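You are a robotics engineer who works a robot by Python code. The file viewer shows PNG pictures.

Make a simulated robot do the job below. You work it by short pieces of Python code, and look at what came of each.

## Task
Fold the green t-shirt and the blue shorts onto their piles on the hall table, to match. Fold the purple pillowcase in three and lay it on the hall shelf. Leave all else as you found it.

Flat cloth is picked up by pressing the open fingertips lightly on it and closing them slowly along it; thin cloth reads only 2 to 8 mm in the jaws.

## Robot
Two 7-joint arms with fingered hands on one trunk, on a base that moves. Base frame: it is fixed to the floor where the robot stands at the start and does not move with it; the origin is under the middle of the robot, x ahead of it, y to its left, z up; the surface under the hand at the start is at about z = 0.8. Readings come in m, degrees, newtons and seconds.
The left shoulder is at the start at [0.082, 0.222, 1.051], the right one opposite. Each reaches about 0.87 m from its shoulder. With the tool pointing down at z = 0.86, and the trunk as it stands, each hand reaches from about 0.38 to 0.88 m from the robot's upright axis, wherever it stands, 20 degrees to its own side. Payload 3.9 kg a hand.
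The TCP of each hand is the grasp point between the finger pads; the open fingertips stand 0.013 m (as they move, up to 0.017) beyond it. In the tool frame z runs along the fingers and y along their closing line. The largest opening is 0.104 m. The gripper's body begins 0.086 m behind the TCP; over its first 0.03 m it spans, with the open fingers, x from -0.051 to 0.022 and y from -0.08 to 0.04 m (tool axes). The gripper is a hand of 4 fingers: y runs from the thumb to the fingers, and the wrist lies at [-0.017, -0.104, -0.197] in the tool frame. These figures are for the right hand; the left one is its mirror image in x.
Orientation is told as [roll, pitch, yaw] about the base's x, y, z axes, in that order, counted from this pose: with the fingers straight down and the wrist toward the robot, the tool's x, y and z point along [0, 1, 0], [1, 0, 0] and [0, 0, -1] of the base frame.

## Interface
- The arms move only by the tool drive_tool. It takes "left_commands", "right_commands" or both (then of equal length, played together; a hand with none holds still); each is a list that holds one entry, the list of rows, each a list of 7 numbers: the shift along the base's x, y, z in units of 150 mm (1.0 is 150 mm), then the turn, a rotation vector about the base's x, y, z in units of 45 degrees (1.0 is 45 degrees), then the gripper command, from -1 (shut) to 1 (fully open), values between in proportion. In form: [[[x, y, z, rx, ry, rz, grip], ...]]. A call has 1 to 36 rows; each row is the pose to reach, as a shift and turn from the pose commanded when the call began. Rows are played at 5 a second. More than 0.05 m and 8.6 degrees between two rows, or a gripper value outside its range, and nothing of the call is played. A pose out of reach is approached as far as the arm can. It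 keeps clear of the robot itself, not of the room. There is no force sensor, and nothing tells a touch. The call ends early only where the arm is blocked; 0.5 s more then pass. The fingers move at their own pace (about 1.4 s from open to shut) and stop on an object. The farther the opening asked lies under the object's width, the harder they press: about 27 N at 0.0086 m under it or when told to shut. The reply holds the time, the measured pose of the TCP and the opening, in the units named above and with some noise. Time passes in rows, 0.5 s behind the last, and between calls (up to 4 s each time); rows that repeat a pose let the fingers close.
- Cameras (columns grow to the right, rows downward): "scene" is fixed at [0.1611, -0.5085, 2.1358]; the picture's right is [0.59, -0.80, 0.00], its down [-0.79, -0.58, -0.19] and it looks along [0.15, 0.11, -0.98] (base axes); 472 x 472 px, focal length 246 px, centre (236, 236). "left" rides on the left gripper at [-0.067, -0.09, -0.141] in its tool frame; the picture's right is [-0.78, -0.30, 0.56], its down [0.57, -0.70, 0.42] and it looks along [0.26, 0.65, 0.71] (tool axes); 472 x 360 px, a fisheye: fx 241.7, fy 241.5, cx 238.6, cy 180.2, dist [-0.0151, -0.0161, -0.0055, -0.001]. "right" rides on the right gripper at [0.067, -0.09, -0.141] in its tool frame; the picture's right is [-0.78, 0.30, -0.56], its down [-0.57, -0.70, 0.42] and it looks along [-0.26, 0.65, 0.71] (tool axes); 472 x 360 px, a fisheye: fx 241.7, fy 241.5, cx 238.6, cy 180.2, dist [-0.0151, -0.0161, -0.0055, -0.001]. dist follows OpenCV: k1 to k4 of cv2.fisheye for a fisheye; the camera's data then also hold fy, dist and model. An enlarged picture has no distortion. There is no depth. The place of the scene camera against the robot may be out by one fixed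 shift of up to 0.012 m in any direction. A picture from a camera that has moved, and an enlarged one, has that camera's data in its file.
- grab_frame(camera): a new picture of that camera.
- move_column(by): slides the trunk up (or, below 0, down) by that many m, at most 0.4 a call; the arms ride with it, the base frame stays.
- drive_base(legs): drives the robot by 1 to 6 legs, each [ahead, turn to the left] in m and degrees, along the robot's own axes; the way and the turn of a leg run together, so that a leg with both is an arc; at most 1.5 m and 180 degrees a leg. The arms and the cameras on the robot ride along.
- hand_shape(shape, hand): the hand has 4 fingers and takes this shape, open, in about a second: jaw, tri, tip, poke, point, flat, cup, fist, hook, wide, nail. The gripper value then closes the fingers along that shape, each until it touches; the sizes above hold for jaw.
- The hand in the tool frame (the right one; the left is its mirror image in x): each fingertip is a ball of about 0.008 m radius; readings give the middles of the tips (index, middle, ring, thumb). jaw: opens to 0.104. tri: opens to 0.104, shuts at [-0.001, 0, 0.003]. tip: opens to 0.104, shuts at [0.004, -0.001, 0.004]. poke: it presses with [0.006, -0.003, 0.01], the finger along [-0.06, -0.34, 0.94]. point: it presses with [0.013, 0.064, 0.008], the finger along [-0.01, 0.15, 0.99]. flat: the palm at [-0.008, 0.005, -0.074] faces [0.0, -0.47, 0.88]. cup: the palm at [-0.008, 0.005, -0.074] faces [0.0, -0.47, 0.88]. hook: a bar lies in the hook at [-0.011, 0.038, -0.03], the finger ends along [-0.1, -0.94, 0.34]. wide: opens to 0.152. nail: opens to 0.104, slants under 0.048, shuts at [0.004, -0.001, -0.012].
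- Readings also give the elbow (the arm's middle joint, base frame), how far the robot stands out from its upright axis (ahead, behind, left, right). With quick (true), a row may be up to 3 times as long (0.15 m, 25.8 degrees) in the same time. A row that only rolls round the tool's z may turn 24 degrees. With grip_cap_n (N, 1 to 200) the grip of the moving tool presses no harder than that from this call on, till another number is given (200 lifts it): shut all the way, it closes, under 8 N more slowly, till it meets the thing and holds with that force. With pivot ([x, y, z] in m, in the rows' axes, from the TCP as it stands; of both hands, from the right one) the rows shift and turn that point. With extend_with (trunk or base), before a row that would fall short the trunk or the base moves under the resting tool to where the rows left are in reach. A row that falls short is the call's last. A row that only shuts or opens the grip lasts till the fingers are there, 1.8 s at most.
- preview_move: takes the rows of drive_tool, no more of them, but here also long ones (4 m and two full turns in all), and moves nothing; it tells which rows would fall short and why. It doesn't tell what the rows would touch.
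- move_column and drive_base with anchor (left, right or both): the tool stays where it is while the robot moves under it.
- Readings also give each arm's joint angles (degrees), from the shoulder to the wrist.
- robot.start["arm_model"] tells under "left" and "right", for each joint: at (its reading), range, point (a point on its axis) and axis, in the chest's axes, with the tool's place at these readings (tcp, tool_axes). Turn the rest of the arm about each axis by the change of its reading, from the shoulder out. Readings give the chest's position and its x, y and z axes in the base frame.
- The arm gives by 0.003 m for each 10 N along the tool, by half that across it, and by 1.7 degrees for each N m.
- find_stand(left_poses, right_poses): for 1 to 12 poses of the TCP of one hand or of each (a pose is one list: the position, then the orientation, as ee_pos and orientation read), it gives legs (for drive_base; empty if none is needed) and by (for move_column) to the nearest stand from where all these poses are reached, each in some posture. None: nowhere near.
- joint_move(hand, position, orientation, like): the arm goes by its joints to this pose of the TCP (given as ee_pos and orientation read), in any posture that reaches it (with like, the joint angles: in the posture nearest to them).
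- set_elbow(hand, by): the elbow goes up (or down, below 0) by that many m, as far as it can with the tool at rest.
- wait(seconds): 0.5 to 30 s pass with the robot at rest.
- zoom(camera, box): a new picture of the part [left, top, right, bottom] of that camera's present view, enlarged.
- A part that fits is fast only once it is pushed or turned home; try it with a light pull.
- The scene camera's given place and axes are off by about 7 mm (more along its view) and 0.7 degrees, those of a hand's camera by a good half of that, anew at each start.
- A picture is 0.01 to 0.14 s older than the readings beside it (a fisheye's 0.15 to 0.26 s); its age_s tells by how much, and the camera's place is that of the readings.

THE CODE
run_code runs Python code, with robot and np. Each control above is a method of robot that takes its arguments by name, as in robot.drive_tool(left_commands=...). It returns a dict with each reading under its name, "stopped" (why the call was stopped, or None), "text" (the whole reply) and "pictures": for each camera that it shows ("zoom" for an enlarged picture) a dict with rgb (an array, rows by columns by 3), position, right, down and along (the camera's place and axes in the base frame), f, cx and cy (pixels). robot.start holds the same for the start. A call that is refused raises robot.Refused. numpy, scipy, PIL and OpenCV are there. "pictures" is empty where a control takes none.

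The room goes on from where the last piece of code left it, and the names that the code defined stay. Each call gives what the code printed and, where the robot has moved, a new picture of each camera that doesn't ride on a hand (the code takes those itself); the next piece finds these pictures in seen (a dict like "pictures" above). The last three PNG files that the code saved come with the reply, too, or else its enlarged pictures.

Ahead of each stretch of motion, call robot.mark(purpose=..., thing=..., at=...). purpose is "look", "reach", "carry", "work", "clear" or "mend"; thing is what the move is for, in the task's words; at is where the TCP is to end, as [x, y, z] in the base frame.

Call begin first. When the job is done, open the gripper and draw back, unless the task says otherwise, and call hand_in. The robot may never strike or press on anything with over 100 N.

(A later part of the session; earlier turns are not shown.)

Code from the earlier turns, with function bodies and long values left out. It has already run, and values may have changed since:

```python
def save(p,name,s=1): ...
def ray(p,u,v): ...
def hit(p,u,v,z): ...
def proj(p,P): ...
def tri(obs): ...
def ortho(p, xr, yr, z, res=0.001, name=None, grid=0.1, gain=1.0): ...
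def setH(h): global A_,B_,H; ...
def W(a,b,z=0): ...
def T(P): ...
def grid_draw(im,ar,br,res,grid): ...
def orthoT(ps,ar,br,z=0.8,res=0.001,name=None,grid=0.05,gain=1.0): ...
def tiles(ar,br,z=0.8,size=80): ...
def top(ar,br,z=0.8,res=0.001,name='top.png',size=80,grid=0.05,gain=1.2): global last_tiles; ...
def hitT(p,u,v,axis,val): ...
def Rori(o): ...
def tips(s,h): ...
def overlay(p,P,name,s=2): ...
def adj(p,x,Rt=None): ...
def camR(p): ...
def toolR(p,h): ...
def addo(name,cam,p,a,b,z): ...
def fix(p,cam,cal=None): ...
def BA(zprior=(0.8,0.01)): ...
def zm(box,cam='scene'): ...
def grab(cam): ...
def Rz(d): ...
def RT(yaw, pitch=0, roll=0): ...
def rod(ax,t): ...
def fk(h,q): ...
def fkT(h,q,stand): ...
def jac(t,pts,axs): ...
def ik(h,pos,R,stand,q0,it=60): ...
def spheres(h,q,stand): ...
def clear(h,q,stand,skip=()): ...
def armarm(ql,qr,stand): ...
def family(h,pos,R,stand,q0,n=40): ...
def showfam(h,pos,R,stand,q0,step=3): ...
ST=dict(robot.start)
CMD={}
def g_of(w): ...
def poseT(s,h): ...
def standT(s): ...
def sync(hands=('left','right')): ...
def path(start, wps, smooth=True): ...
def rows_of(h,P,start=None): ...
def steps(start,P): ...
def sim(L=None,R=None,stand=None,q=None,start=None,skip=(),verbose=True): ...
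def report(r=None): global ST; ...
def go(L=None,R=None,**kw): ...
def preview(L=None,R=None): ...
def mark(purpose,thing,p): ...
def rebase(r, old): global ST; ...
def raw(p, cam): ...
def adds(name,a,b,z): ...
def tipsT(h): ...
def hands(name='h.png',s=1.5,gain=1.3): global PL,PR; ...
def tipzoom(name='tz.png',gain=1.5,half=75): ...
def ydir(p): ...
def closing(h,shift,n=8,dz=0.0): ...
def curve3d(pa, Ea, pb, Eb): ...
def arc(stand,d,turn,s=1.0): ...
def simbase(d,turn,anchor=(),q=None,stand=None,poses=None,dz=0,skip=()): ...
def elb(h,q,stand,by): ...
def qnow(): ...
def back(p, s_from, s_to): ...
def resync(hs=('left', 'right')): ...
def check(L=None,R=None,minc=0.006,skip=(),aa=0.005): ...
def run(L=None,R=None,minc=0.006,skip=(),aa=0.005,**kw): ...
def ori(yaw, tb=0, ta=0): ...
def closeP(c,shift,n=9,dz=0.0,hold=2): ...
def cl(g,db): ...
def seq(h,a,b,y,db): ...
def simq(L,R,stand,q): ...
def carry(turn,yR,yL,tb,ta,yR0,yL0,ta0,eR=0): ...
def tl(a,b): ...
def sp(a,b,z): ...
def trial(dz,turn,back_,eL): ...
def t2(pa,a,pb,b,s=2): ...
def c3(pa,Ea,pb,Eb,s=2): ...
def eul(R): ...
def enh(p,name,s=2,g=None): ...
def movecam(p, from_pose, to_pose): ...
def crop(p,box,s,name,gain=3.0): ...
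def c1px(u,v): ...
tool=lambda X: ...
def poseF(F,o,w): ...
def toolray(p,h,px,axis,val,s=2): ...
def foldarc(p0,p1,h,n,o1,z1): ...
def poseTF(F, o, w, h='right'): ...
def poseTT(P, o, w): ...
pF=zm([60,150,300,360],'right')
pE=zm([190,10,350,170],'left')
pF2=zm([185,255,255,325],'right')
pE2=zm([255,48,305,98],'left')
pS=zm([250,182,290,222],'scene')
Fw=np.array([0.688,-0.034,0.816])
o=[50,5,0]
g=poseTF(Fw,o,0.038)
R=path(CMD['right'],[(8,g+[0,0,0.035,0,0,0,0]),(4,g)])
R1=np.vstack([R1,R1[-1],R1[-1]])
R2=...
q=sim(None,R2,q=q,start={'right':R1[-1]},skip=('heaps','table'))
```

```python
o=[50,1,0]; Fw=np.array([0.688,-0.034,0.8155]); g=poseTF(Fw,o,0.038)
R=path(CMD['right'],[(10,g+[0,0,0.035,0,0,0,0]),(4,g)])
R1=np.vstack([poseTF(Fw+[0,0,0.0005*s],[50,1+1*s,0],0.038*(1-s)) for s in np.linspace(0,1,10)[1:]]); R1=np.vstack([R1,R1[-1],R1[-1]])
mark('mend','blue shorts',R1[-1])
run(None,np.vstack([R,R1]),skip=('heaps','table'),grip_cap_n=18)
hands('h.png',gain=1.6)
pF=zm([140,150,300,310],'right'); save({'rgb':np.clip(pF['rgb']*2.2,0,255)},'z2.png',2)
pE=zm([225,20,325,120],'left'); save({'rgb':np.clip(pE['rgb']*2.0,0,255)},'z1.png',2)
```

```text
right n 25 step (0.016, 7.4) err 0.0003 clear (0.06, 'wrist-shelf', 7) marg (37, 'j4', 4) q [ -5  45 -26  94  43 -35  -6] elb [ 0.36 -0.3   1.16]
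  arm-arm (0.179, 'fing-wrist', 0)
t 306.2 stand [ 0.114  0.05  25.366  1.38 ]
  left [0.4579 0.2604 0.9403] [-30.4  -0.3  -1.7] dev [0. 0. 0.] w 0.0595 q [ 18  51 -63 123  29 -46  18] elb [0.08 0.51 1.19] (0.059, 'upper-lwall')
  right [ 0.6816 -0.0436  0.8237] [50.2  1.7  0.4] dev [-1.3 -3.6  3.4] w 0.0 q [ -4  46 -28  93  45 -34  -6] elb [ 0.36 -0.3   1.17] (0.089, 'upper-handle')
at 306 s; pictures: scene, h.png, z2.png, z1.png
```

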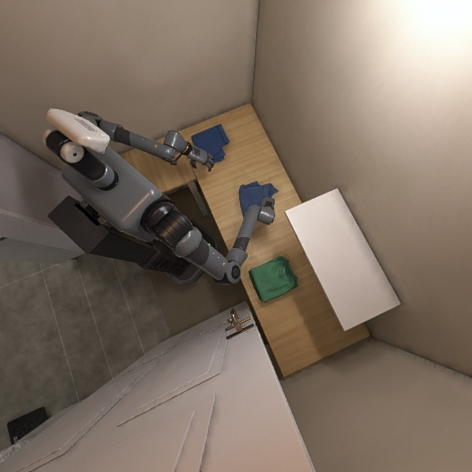

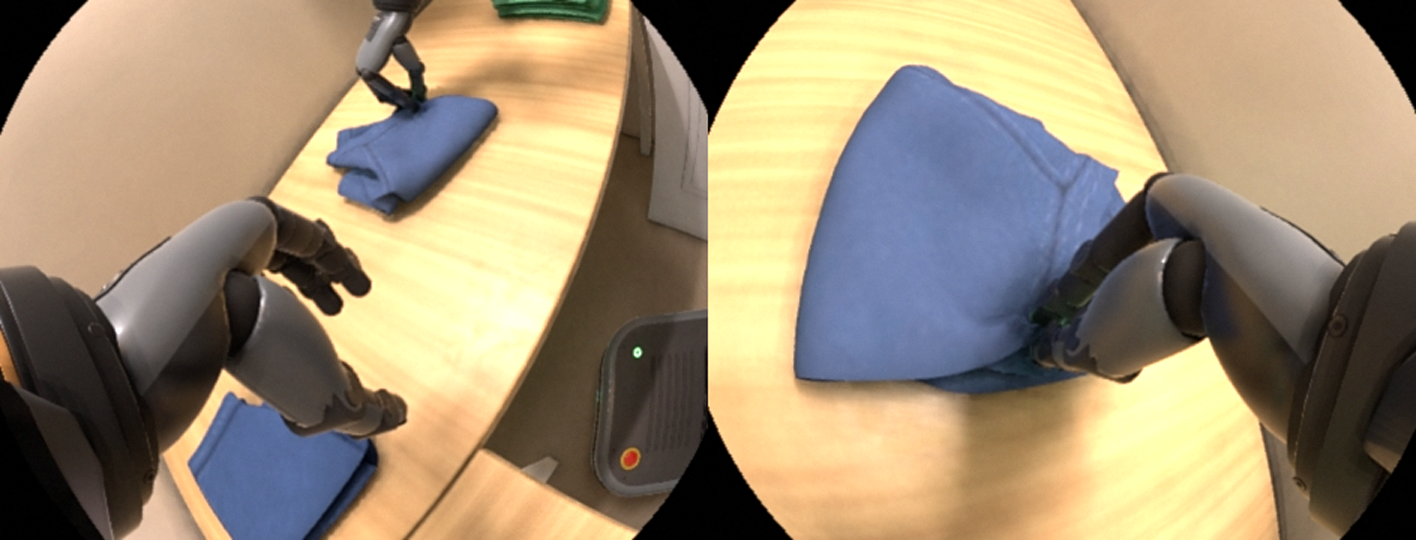

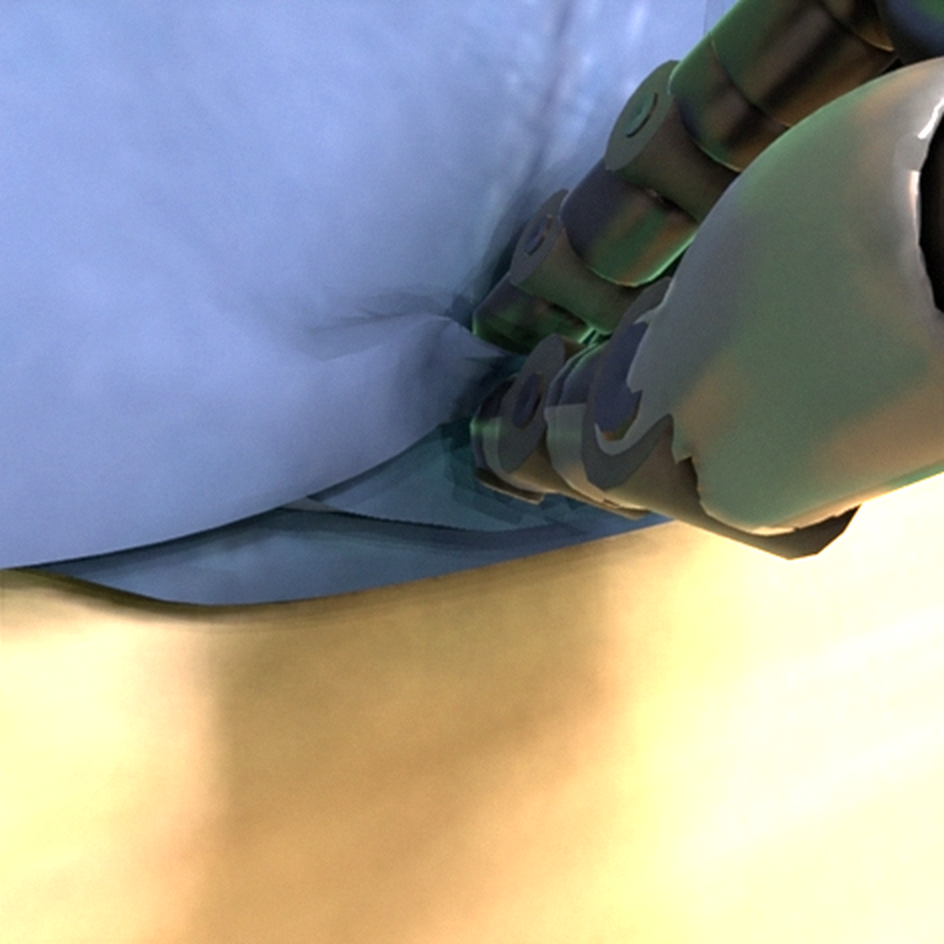

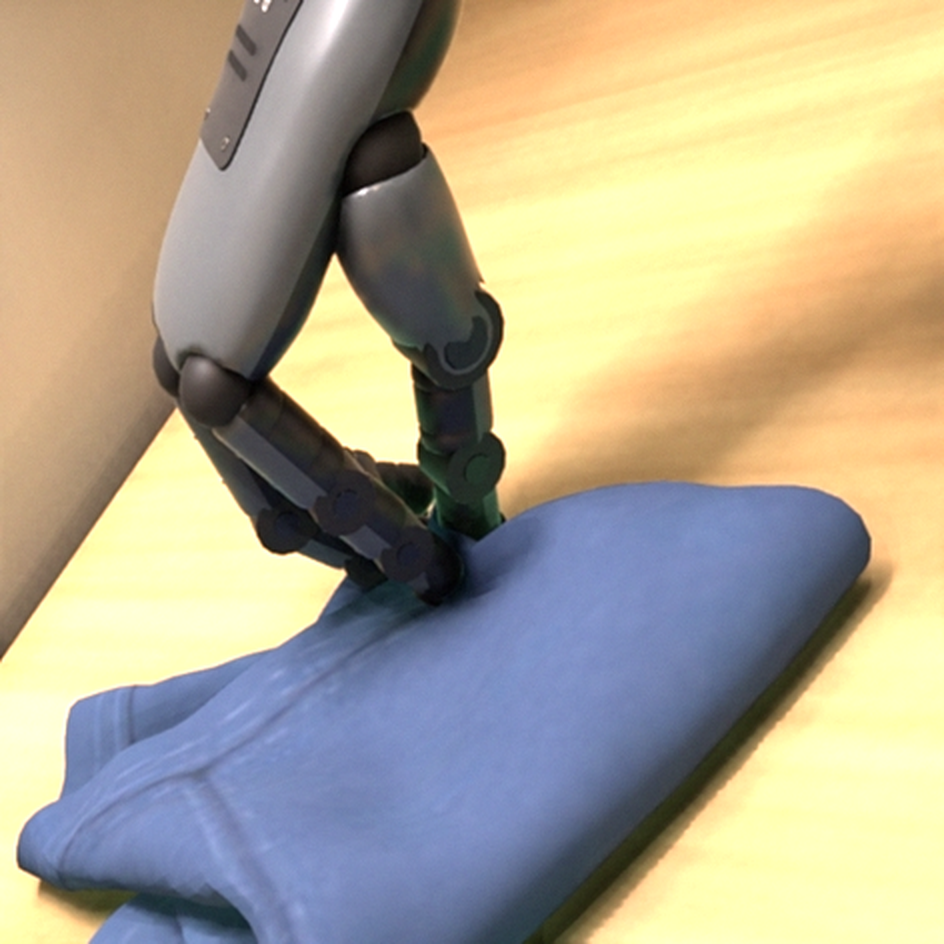

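```python
print(tipsT('right'))
R=path(CMD['right'],[(5,[0.688,-0.032,0.862,54,2,0,0])])
mark('mend','blue shorts',[0.772,0.022,0.835])
run(None,R,skip=('heaps','table'))
print(tipsT('right'))
pF=zm([100,150,300,350],'right'); save({'rgb':np.clip(pF['rgb']*2.2,0,255)},'z2.png',2)
pE=zm([205,10,345,150],'left'); save({'rgb':np.clip(pE['rgb']*2.0,0,255)},'z1.png',2)
```

```text
[[ 0.6788 -0.0361  0.8187]
 [ 0.6929 -0.0467  0.8175]
 [ 0.7038 -0.0622  0.8238]
 [ 0.6762 -0.0507  0.8201]]
  right n 5 step (0.013, 1.2) err 0.0002 clear (0.06, 'wrist-shelf', 4) marg (44, 'j4', 4) q [ -3  51 -27 100  48 -39  -6] elb [ 0.38 -0.31  1.18]
  arm-arm (0.276, 'fing-cam', 0)
t 307.5 stand [ 0.114  0.05  25.366  1.38 ]
  left [0.4579 0.2604 0.9404] [-30.4  -0.2  -1.7] dev [0.  0.  0.1] w 0.0595 q [ 18  51 -63 123  29 -46  18] elb [0.08 0.51 1.19] (0.059, 'upper-lwall')
  right [ 0.6864 -0.0358  0.8641] [53.9  1.6  0.3] dev [-1.6 -3.8  2.1] w 0.0 q [ -4  51 -27 100  49 -38  -7] elb [ 0.37 -0.31  1.19] (0.061, 'wrist-shelf')
[[ 0.6831 -0.0284  0.8591]
 [ 0.6979 -0.0381  0.8579]
 [ 0.7097 -0.0529  0.8643]
 [ 0.6815 -0.0432  0.8604]]
at 308 s; pictures: scene, z2.png, z1.png
```

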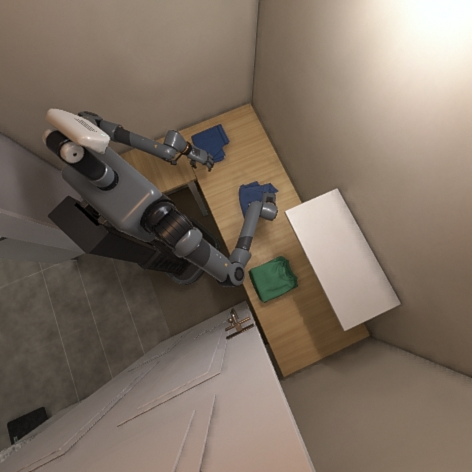

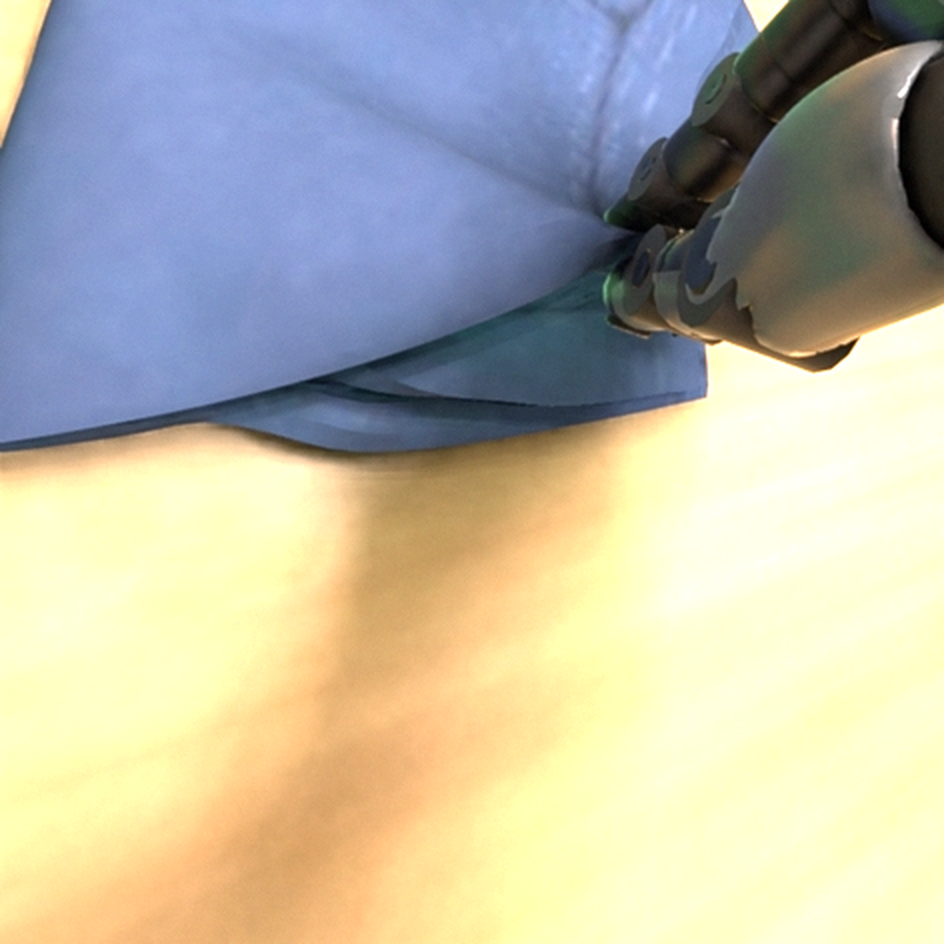

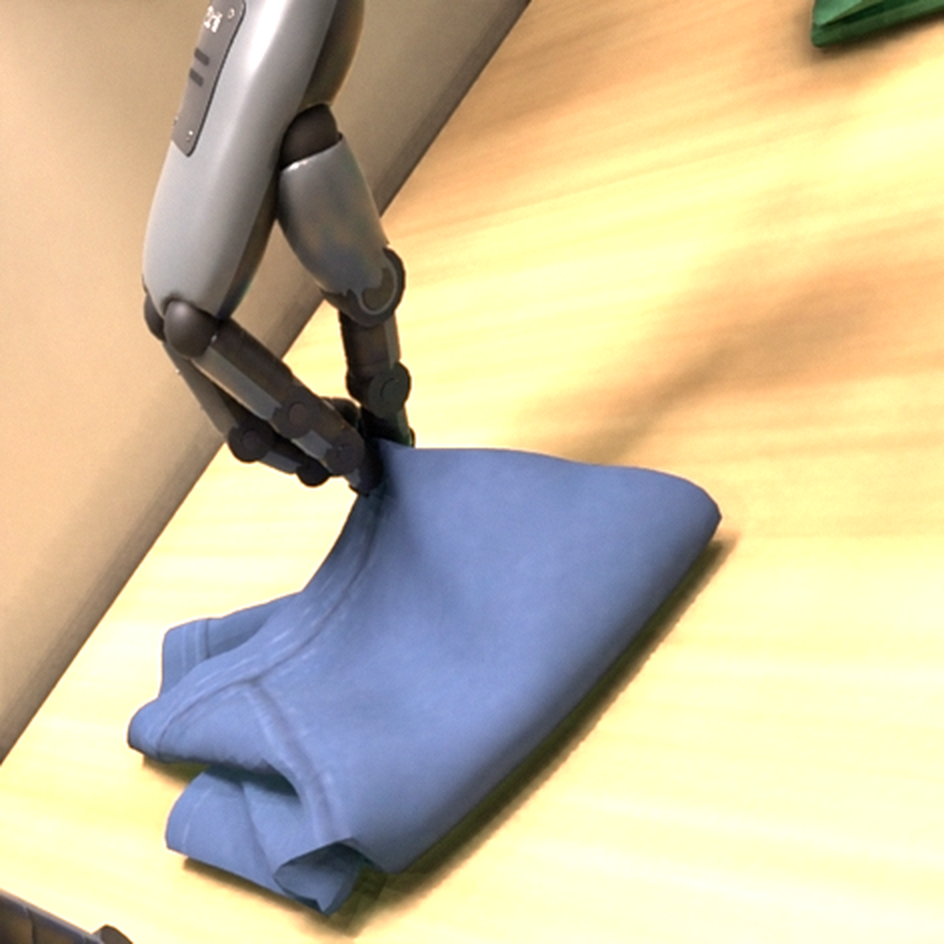

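```python
R=path(CMD['right'],[(6,[0.712,0.042,0.922,70,0,-4,0])])
run(None,R,skip=('heaps','table'))
pF=zm([40,100,300,360],'right'); save({'rgb':np.clip(pF['rgb']*2.2,0,255)},'z2.png',2)
pE=zm([185,10,345,170],'left'); save({'rgb':np.clip(pE['rgb']*2.0,0,255)},'z1.png',2)
```

```text
right n 6 step (0.024, 4.0) err 0.0002 clear (0.056, 'wrist-shelf', 1) marg (42, 'j4', 2) q [  9  53 -32 102  56 -45 -18] elb [ 0.43 -0.29  1.2 ]
  arm-arm (0.246, 'fing-fing', 5)
t 309.2 stand [ 0.114  0.05  25.366  1.38 ]
  left [0.458  0.2603 0.9404] [-30.4  -0.2  -1.7] dev [ 0.  -0.1  0.1] w 0.0595 q [ 18  51 -63 123  29 -46  18] elb [0.08 0.51 1.19] (0.059, 'upper-lwall')
  right [0.7103 0.0387 0.9264] [70.  -0.6 -3.5] dev [-1.7 -3.3  4.4] w 0.0 q [  9  53 -31 102  58 -44 -18] elb [ 0.42 -0.29  1.2 ] (0.07, 'wrist-shelf')
at 309 s; pictures: scene, z2.png, z1.png
```

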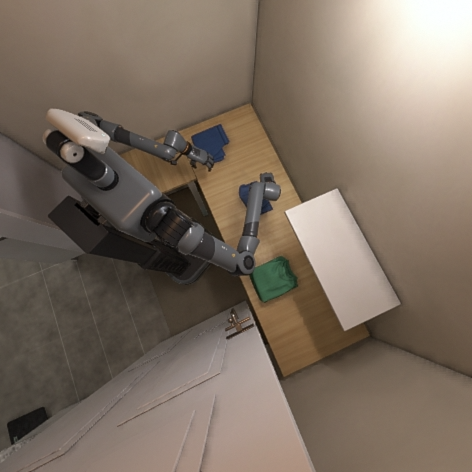

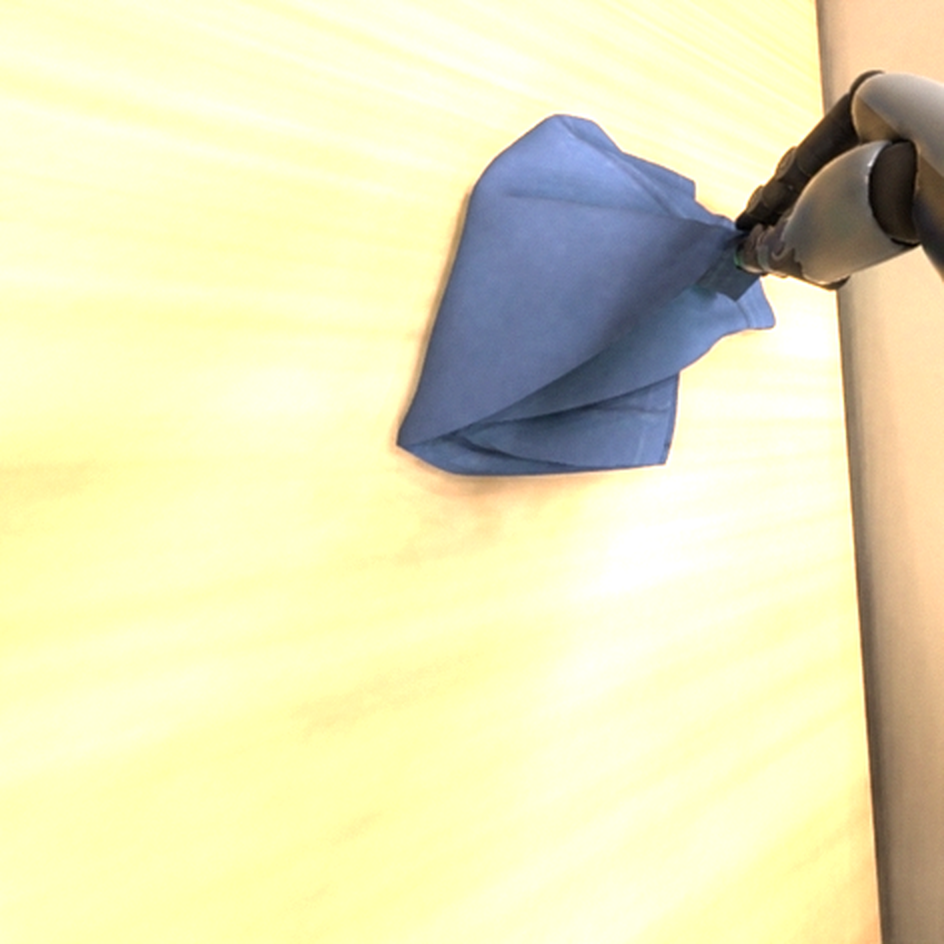

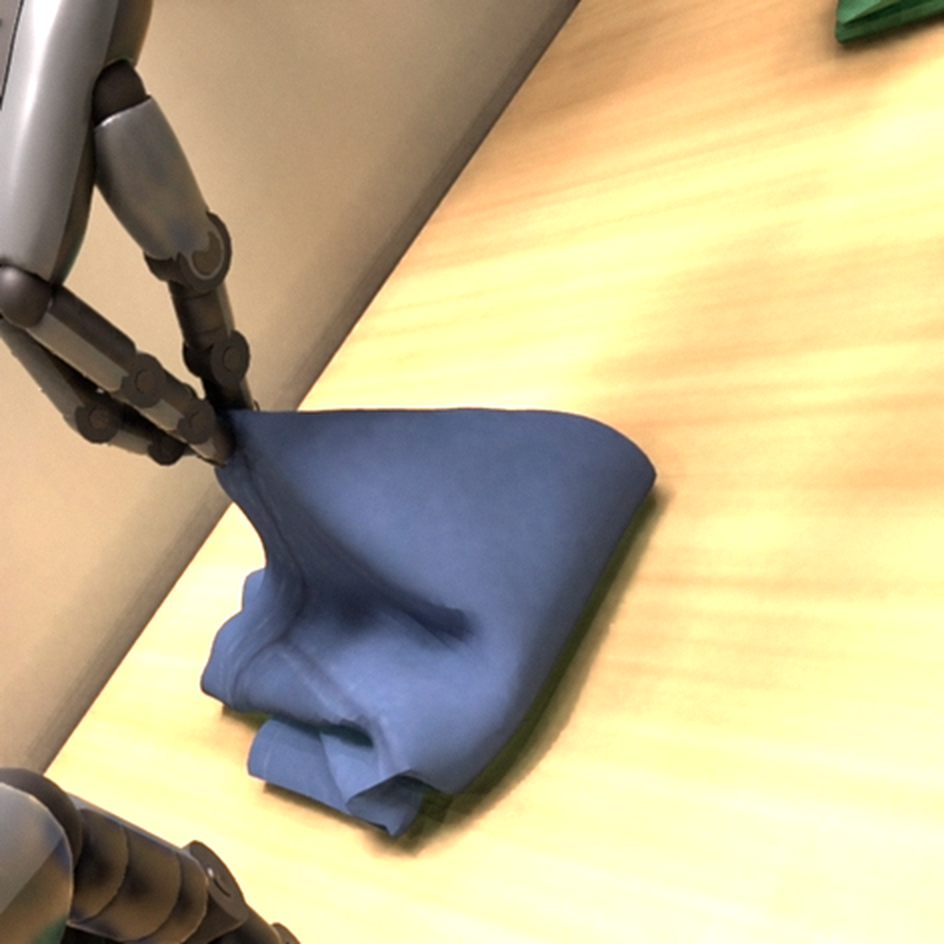

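```python
R=path(CMD['right'],[(4,[0.732,0.068,0.945,*ori(80,-4,6),0]),(4,[0.762,0.072,0.905,*ori(86,-8,18),0]),(5,[0.778,0.040,0.838,*ori(92,-10,22),0])])
q=sim(None,R,skip=('heaps','table')); preview(None,R)
```

```text
right n 13 step (0.02, 4.0) err 0.0001 clear (0.027, 'fore-shelf', 9) marg (42, 'j4', 0) q [  25   34  -17   48  108  -57 -106] elb [ 0.47 -0.19  1.17]
  arm-arm (0.243, 'fing-fing', 1)
every row is in reach
right fingertips at the last pose, as now bent (base frame): [[0.692, -0.34, 0.836], [0.708, -0.348, 0.839], [0.719, -0.362, 0.846], [0.693, -0.354, 0.834]]
at 309 s; pictures: scene
```

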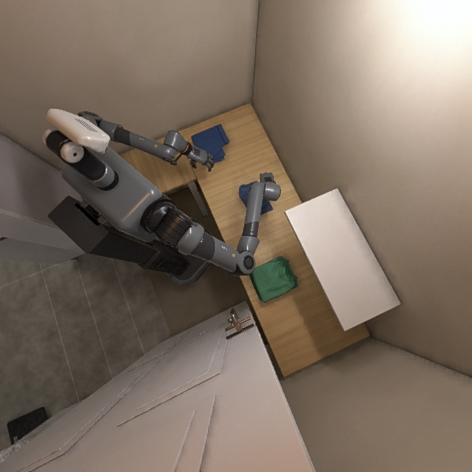

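```python
run(None,R[:4],skip=('heaps','table'))
pF=zm([60,120,300,360],'right'); save({'rgb':np.clip(pF['rgb']*1.9,0,255)},'z2.png',2)
pE=zm([175,10,335,170],'left'); save({'rgb':np.clip(pE['rgb']*2.0,0,255)},'z1.png',2)
```

```text
right n 4 step (0.014, 4.0) err 0.0001 clear (0.055, 'fore-shelf', 3) marg (42, 'j4', 0) q [ 16  53 -31  97  77 -45 -38] elb [ 0.45 -0.28  1.21]
  arm-arm (0.243, 'fing-fing', 1)
t 310.5 stand [ 0.113  0.05  25.366  1.381]
  left [0.4582 0.2605 0.9402] [-30.4  -0.2  -1.7] dev [ 0.3  0.1 -0.1] w 0.0595 q [ 18  51 -63 123  29 -46  18] elb [0.08 0.51 1.19] (0.059, 'upper-lwall')
  right [0.7313 0.0657 0.9466] [79.8 -6.9 -2.3] dev [-0.7 -2.3  1.6] w 0.0 q [ 15  53 -30  96  78 -45 -39] elb [ 0.45 -0.27  1.2 ] (0.053, 'fore-shelf')
at 311 s; pictures: scene, z2.png, z1.png
```

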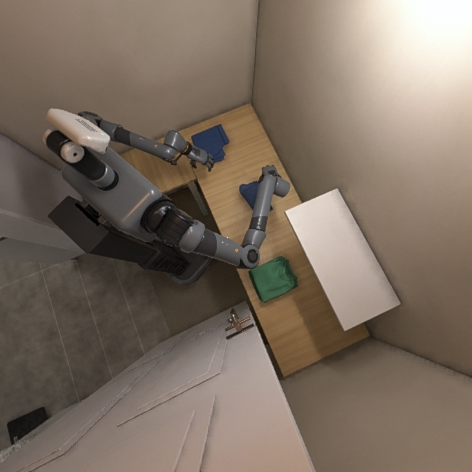

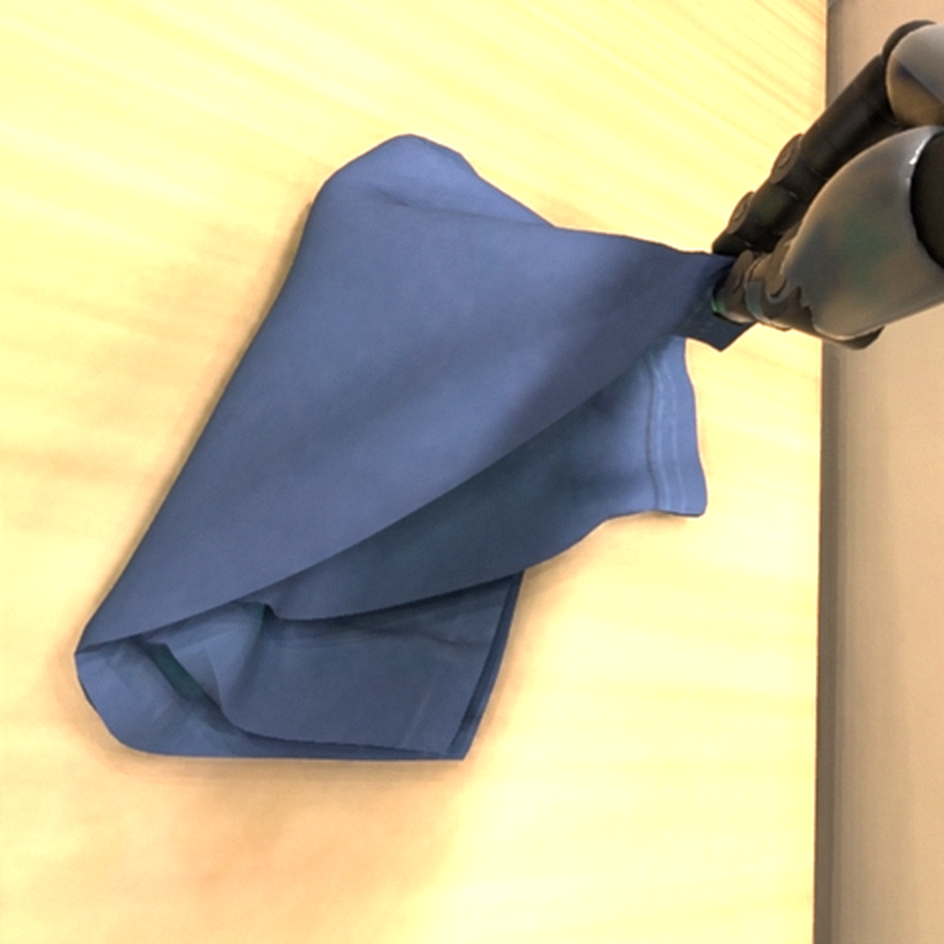

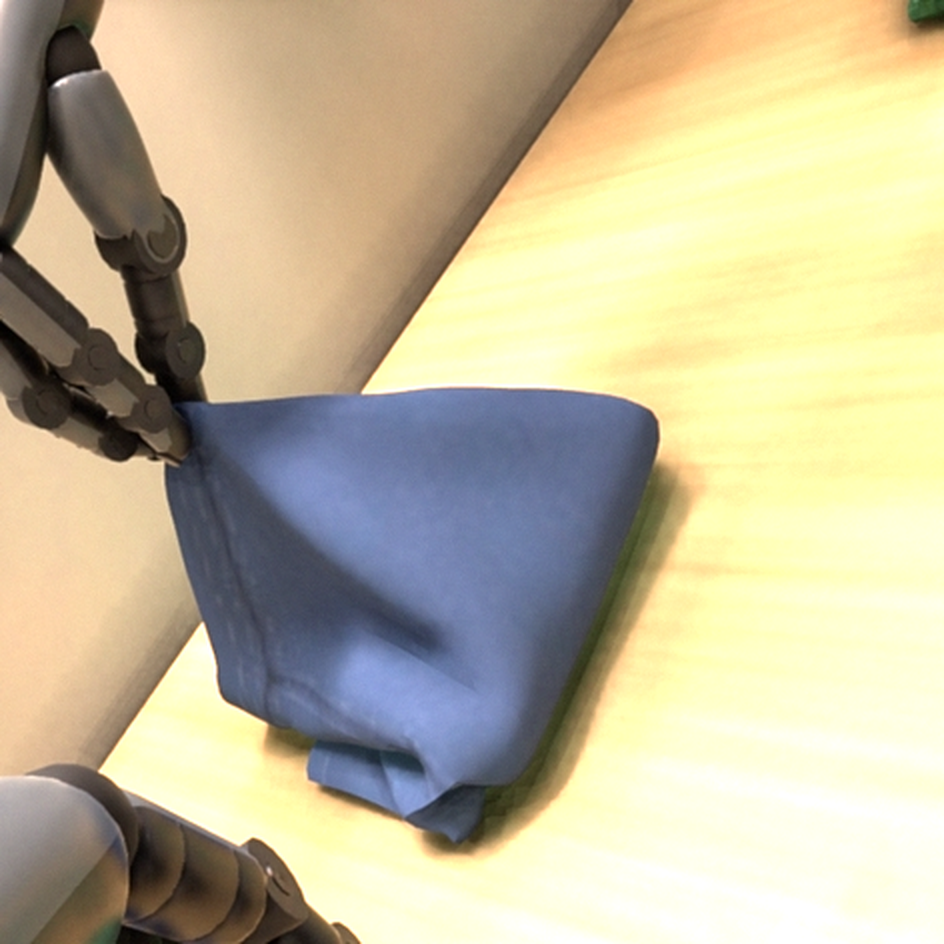

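```python
print('S4',hitT(pF,705/2,515/2,2,0.812),hitT(pF,655/2,513/2,2,0.812),'inner rim',hitT(pF,686/2,340/2,2,0.81),hitT(pF,696/2,410/2,2,0.806))
print('hem',hitT(pF,465/2,758/2,2,0.803),'fold corner',t2(pE,(658,420),pF,(77,655)))
print('fold rim',[hitT(pE,222/2,695/2,2,z) for z in(0.82,0.83,0.84)],'hemL',hitT(pE,310/2,778/2,2,0.808),'pivot',hitT(pE,460/2,840/2,2,0.805))
```

```text
S4 [0.81  0.019 0.812] [0.782 0.015 0.812] inner rim [0.783 0.1   0.81 ] [0.799 0.067 0.806]
hem [ 0.733 -0.064  0.803] fold corner (array([ 0.622, -0.044,  0.833]), 0.001)
fold rim [array([0.791, 0.105, 0.82 ]), array([0.775, 0.111, 0.83 ]), array([0.758, 0.116, 0.84 ])] hemL [0.712 0.129 0.808] pivot [0.616 0.135 0.805]
at 311 s; pictures: none, as the robot has not moved
```

```python
R=path(CMD['right'],[(3,[0.755,0.056,0.912,*ori(85,-8,14),0]),(3,[0.775,0.036,0.872,*ori(88,-11,19),0]),(4,[0.785,0.020,0.833,*ori(90,-12,22),0])])
mark('work','blue shorts',R[-1])
run(None,R,skip=('heaps','table'))
pF=zm([30,60,300,330],'right'); save({'rgb':np.clip(pF['rgb']*1.9,0,255)},'z2.png',2)
pE=zm([175,20,335,180],'left'); save({'rgb':np.clip(pE['rgb']*2.0,0,255)},'z1.png',2)
top((0.52,0.90),(-0.14,0.24),z=0.815,res=0.0005,name='top.png',size=60,gain=1.6)
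```

```text
right n 10 step (0.017, 4.2) err 0.0001 clear (0.018, 'fore-shelf', 4) marg (42, 'j4', 9) q [  25   34  -15   44  109  -57 -110] elb [ 0.47 -0.19  1.17]
  arm-arm (0.252, 'fing-fing', 0)
t 312.9 stand [ 0.112  0.05  25.366  1.381]
  left [0.4579 0.2604 0.9403] [-30.4  -0.2  -1.7] dev [0. 0. 0.] w 0.0595 q [ 18  51 -63 123  29 -46  18] elb [0.08 0.51 1.19] (0.059, 'upper-lwall')
  right [0.782  0.0171 0.835 ] [ 90.1 -22.3 -11.5] dev [-3.  -2.9  2. ] w 0.0 q [  25   34  -13   44  108  -58 -110] elb [ 0.47 -0.19  1.17] (0.024, 'wrist-bracket')
at 313 s; pictures: scene, z2.png, z1.png, top.png
```

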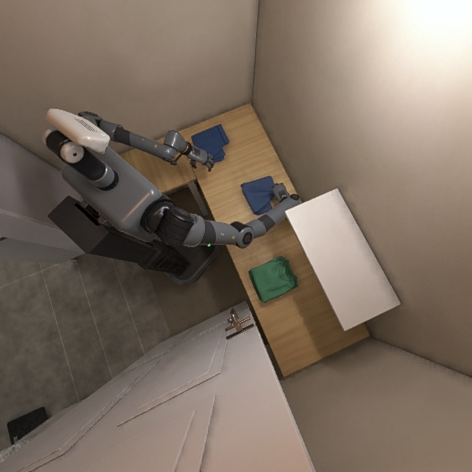

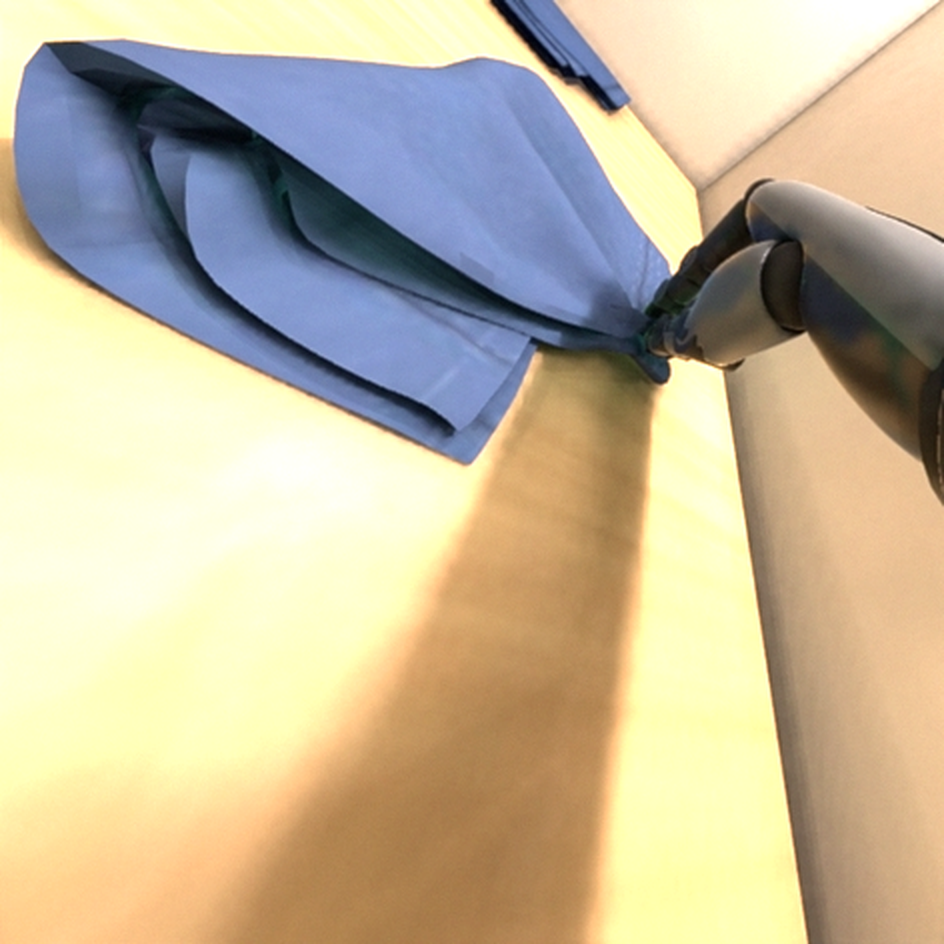

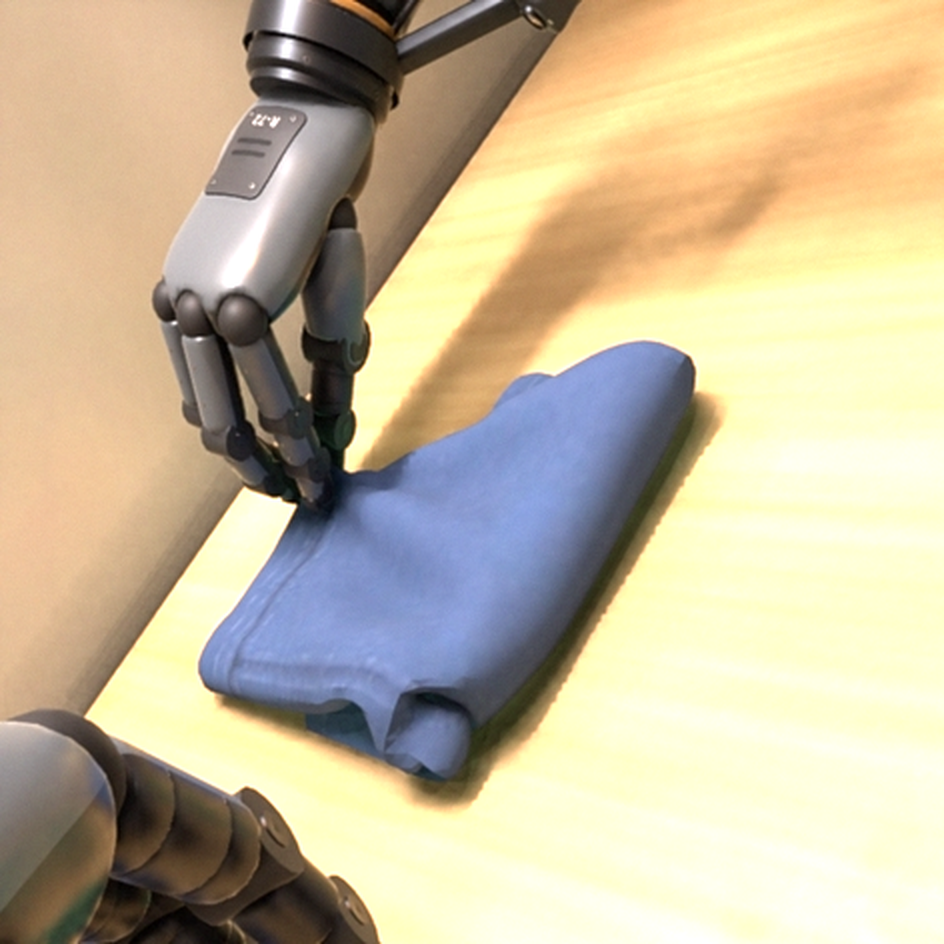

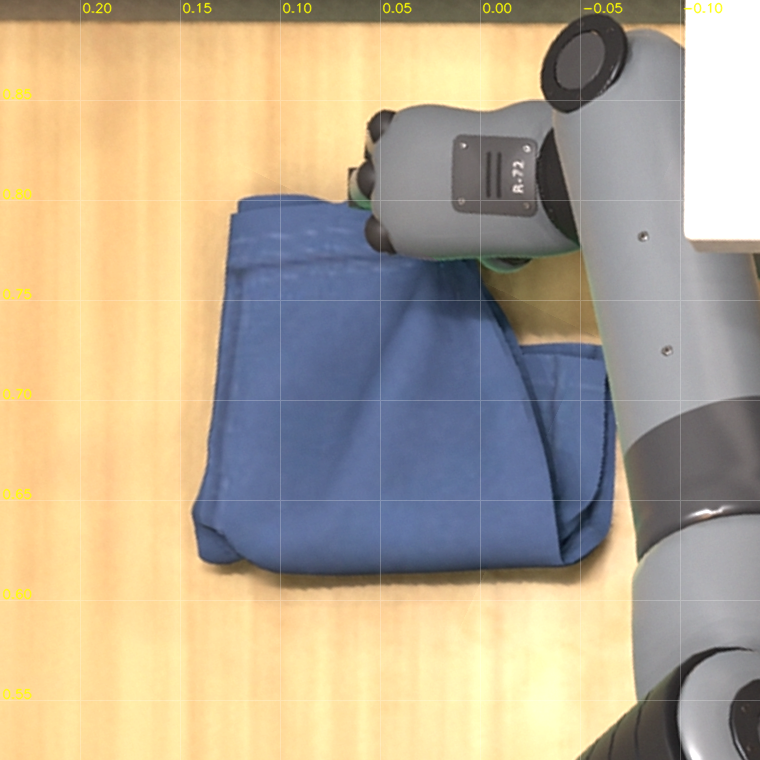

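```python
oL=ori(-14,-4,-4); oR=ori(20,-4,8)
FL=np.array([0.664,0.108,0.819]); FR=np.array([0.666,-0.004,0.819])
gL=poseTF(FL,oL,0.066); gR=poseTF(FR,oR,0.066)
preL=gL+[0,0,0.065,0,0,0,0]; preR=gR+[0,0,0.065,0,0,0,0]
R=path(CMD['right'],[(4,[0.785,0.006,0.838,*ori(90,-12,19),0.032]),(3,[0.778,-0.004,0.868,*ori(85,-14,10),0.04]),(6,[0.70,-0.015,0.895,*ori(52,-12,4),0.055]),(6,preR)])
L=path(CMD['left'],[(7,CMD['left']),(12,preL)])
q=sim(L,R,skip=('heaps','table'))
L1=np.vstack([path(preL,[(5,gL)])]+[poseTF(FL,oL,0.066*(1-s)) for s in np.linspace(0,1,11)[1:]]); R1=np.vstack([path(preR,[(5,gR)])]+[poseTF(FR,oR,0.066*(1-s)) for s in np.linspace(0,1,11)[1:]])
q=sim(L1,R1,q=q,start={'left':preL,'right':preR},skip=('heaps','table'))
D=np.array([-0.137,0.402,0])
def both(rows_,cL,cR,yl=-14,yr=20,tl_=-4,tr_=8):
    return (path(cL,[(n,[*(cL[:3]+d),*ori(yl,tb,tl_),0]) for n,d,tb in rows_]),path(cR,[(n,[*(cR[:3]+d),*ori(yr,tb,tr_),0]) for n,d,tb in rows_]))
rows_=[(7,np.array([0.03,0.02,0.16]),-14),(14,D+[0.085,0,0.17],-25),(4,D+[0.07,0,0.11],-28),(7,D+[0,0,0.035],-30)]
L2,R2=both(rows_,L1[-1],R1[-1])
q=sim(L2,R2,q=q,start={'left':L1[-1],'right':R1[-1]},skip=('heaps','table'))
```

```text
left n 19 step (0.028, 2.1) err 0.0001 clear (0.059, 'upper-lwall', 0) marg (21, 'j4', 0) q [ 26   6 -64  77   4 -45  38] elb [0.21 0.34 1.12]
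  right n 19 step (0.017, 7.4) err 0.0003 clear (0.008, 'wrist-bracket', 5) marg (31, 'j4', 17) q [-25  13  -9 113   4 -43  16] elb [ 0.2  -0.22  1.11]
  arm-arm (0.045, 'cam-cam', 18)
  left n 15 step (0.019, 0.0) err 0.0002 clear (0.199, 'fore-side', 4) marg (19, 'j2', 13) q [ 31  -4 -65  51   3 -30  40] elb [0.25 0.29 1.14]
  right n 15 step (0.019, 0.0) err 0.0001 clear (0.146, 'wrist-shelf', 0) marg (32, 'j4', 0) q [-17  11  -9  96   4 -34  16] elb [ 0.24 -0.19  1.1 ]
  arm-arm (0.026, 'cam-cam', 14)
  left n 32 step (0.04, 1.9) err 0.0002 clear (0.014, 'wrist-lwall', 20) marg (20, 'j2', 0) q [ 15  53 -59  79  39  17   8] elb [0.07 0.51 1.19]
  right n 32 step (0.04, 1.9) err 0.0003 clear (0.077, 'wrist-side', 31) marg (3, 'j2', 15) q [ 15 -20 -47  34 -85 -58 112] elb [0.29 0.02 1.13]
  arm-arm (0.013, 'cam-cam', 27)
at 313 s; pictures: none, as the robot has not moved
```

```python
s0=standT(ST); FL=np.array([0.664,0.119,0.819]); FR=np.array([0.666,-0.010,0.819]); D=np.array([-0.137,0.396,0])
q0={'left':np.array([31,-4,-65,51,3,-30,40.]),'right':np.array([-17,11,-9,96,4,-34,16.])}
for turn in(0,14):
  for yl,tl_,yr,tr_ in[(-6,-2,32,10),(-4,0,38,14)]:
    print('turn',turn,yl,tl_,yr,tr_)
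    sd=arc(s0,0,turn)
    cL=poseTF(FL,ori(-14,-4,-4),0); cR=poseTF(FR,ori(20,-4,8),0)
    rows_=[(7,np.array([0.03,0.02,0.16]),-14),(14,D+[0.085,0,0.17],-25),(4,D+[0.07,0,0.11],-28),(7,D+[0,0,0.035],-30)]
    L2,R2=both(rows_,cL,cR,yl,yr,tl_,tr_)
    q=sim(L2[:21],R2[:21],q=q0,stand=sd,start={'left':cL,'right':cR},skip=('heaps','table'),verbose=False)
    q=sim(L2[20:],R2[20:],q=q,stand=sd,start={'left':L2[20],'right':R2[20]},skip=('heaps','table'))
```

```text
turn 0 -6 -2 32 10
  left n 12 step (0.02, 0.8) err 0.0003 clear (0.028, 'wrist-lwall', 0) marg (50, 'j4', 0) q [  6  45 -44  79  23  11  17] elb [0.05 0.47 1.16]
  right n 12 step (0.02, 0.8) err 0.0003 clear (0.078, 'wrist-side', 11) marg (3, 'j2', 0) q [  7 -14 -45  47 -91 -47 102] elb [ 0.28 -0.01  1.11]
  arm-arm (0.04, 'cam-cam', 5)
turn 0 -4 0 38 14
  left n 12 step (0.02, 0.8) err 0.0003 clear (0.036, 'wrist-lwall', 0) marg (50, 'j4', 0) q [  4  42 -40  79  16   9  20] elb [0.04 0.46 1.15]
  right n 12 step (0.02, 0.8) err 0.0003 clear (0.078, 'wrist-side', 11) marg (3, 'j2', 0) q [  5 -12 -43  50 -97 -40 103] elb [ 0.28 -0.03  1.1 ]
  arm-arm (0.05, 'cam-cam', 8)
turn 14 -6 -2 32 10
  left n 12 step (0.02, 0.8) err 0.0002 clear (0.027, 'wrist-lwall', 0) marg (57, 'j2', 7) q [ 24  34 -60  64  10  14  32] elb [0.05 0.46 1.15]
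  right n 12 step (0.02, 0.8) err 0.0003 clear (0.077, 'wrist-side', 11) marg (3, 'j2', 0) q [ -3 -11 -31  60 -97 -46  99] elb [ 0.27 -0.02  1.1 ]
  arm-arm (0.04, 'cam-cam', 5)
turn 14 -4 0 38 14
  left n 12 step (0.02, 0.8) err 0.0003 clear (0.036, 'wrist-lwall', 0) marg (55, 'j2', 8) q [ 21  32 -55  64   3  12  34] elb [0.04 0.44 1.14]
  right n 12 step (0.02, 0.8) err 0.0003 clear (0.077, 'wrist-side', 11) marg (3, 'j2', 0) q [  -5   -9  -29   63 -102  -39  101] elb [ 0.27 -0.03  1.09]
  arm-arm (0.05, 'cam-cam', 8)
at 313 s; pictures: none, as the robot has not moved
```

```python
oL=ori(-13,-4,-4); oR=ori(22,-4,7)
gL=poseTF(FL,oL,0.066); gR=poseTF(FR,oR,0.066)
preL=gL+[-0.005,0,0.07,0,0,0,0]; preR=gR+[-0.005,0,0.07,0,0,0,0]
R=path(CMD['right'],[(4,[0.785,0.008,0.838,*ori(90,-13,16),0.032]),(3,[0.778,0.000,0.868,*ori(85,-15,7),0.04]),(6,[0.70,-0.015,0.895,*ori(52,-12,3),0.055]),(6,preR)])
L=path(CMD['left'],[(7,CMD['left']),(12,preL)])
mark('reach','blue shorts',gR)
run(L,R,skip=('heaps','table'))
hands('h.png',gain=1.6)
top((0.44,0.86),(-0.14,0.62),z=0.815,res=0.0007,name='top.png',size=70,gain=1.6)
```

```text
left n 19 step (0.027, 2.2) err 0.0003 clear (0.059, 'upper-lwall', 0) marg (21, 'j4', 0) q [ 25   8 -64  80   4 -46  39] elb [0.2  0.35 1.12]
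  right n 19 step (0.017, 6.9) err 0.0003 clear (0.017, 'wrist-bracket', 4) marg (29, 'j4', 18) q [-27  15 -10 115   6 -43  15] elb [ 0.2  -0.23  1.12]
  arm-arm (0.062, 'cam-cam', 18)
t 317.6 stand [ 0.112  0.05  25.366  1.38 ]
  left [0.622  0.1283 0.8896] [-12.9  -4.8  -2.6] dev [3.1 0.  0. ] w 0.0665 q [ 25   8 -64  79   4 -45  38] elb [0.21 0.34 1.12] (0.2, 'cam-table')
  right [ 0.6207 -0.0288  0.8919] [21.5 -6.8  5.4] dev [-2.1 -3.4  3.4] w 0.0656 q [-28  14  -9 115   7 -42  13] elb [ 0.19 -0.23  1.11] (0.143, 'wrist-shelf')
at 318 s; pictures: scene, h.png, top.png
```

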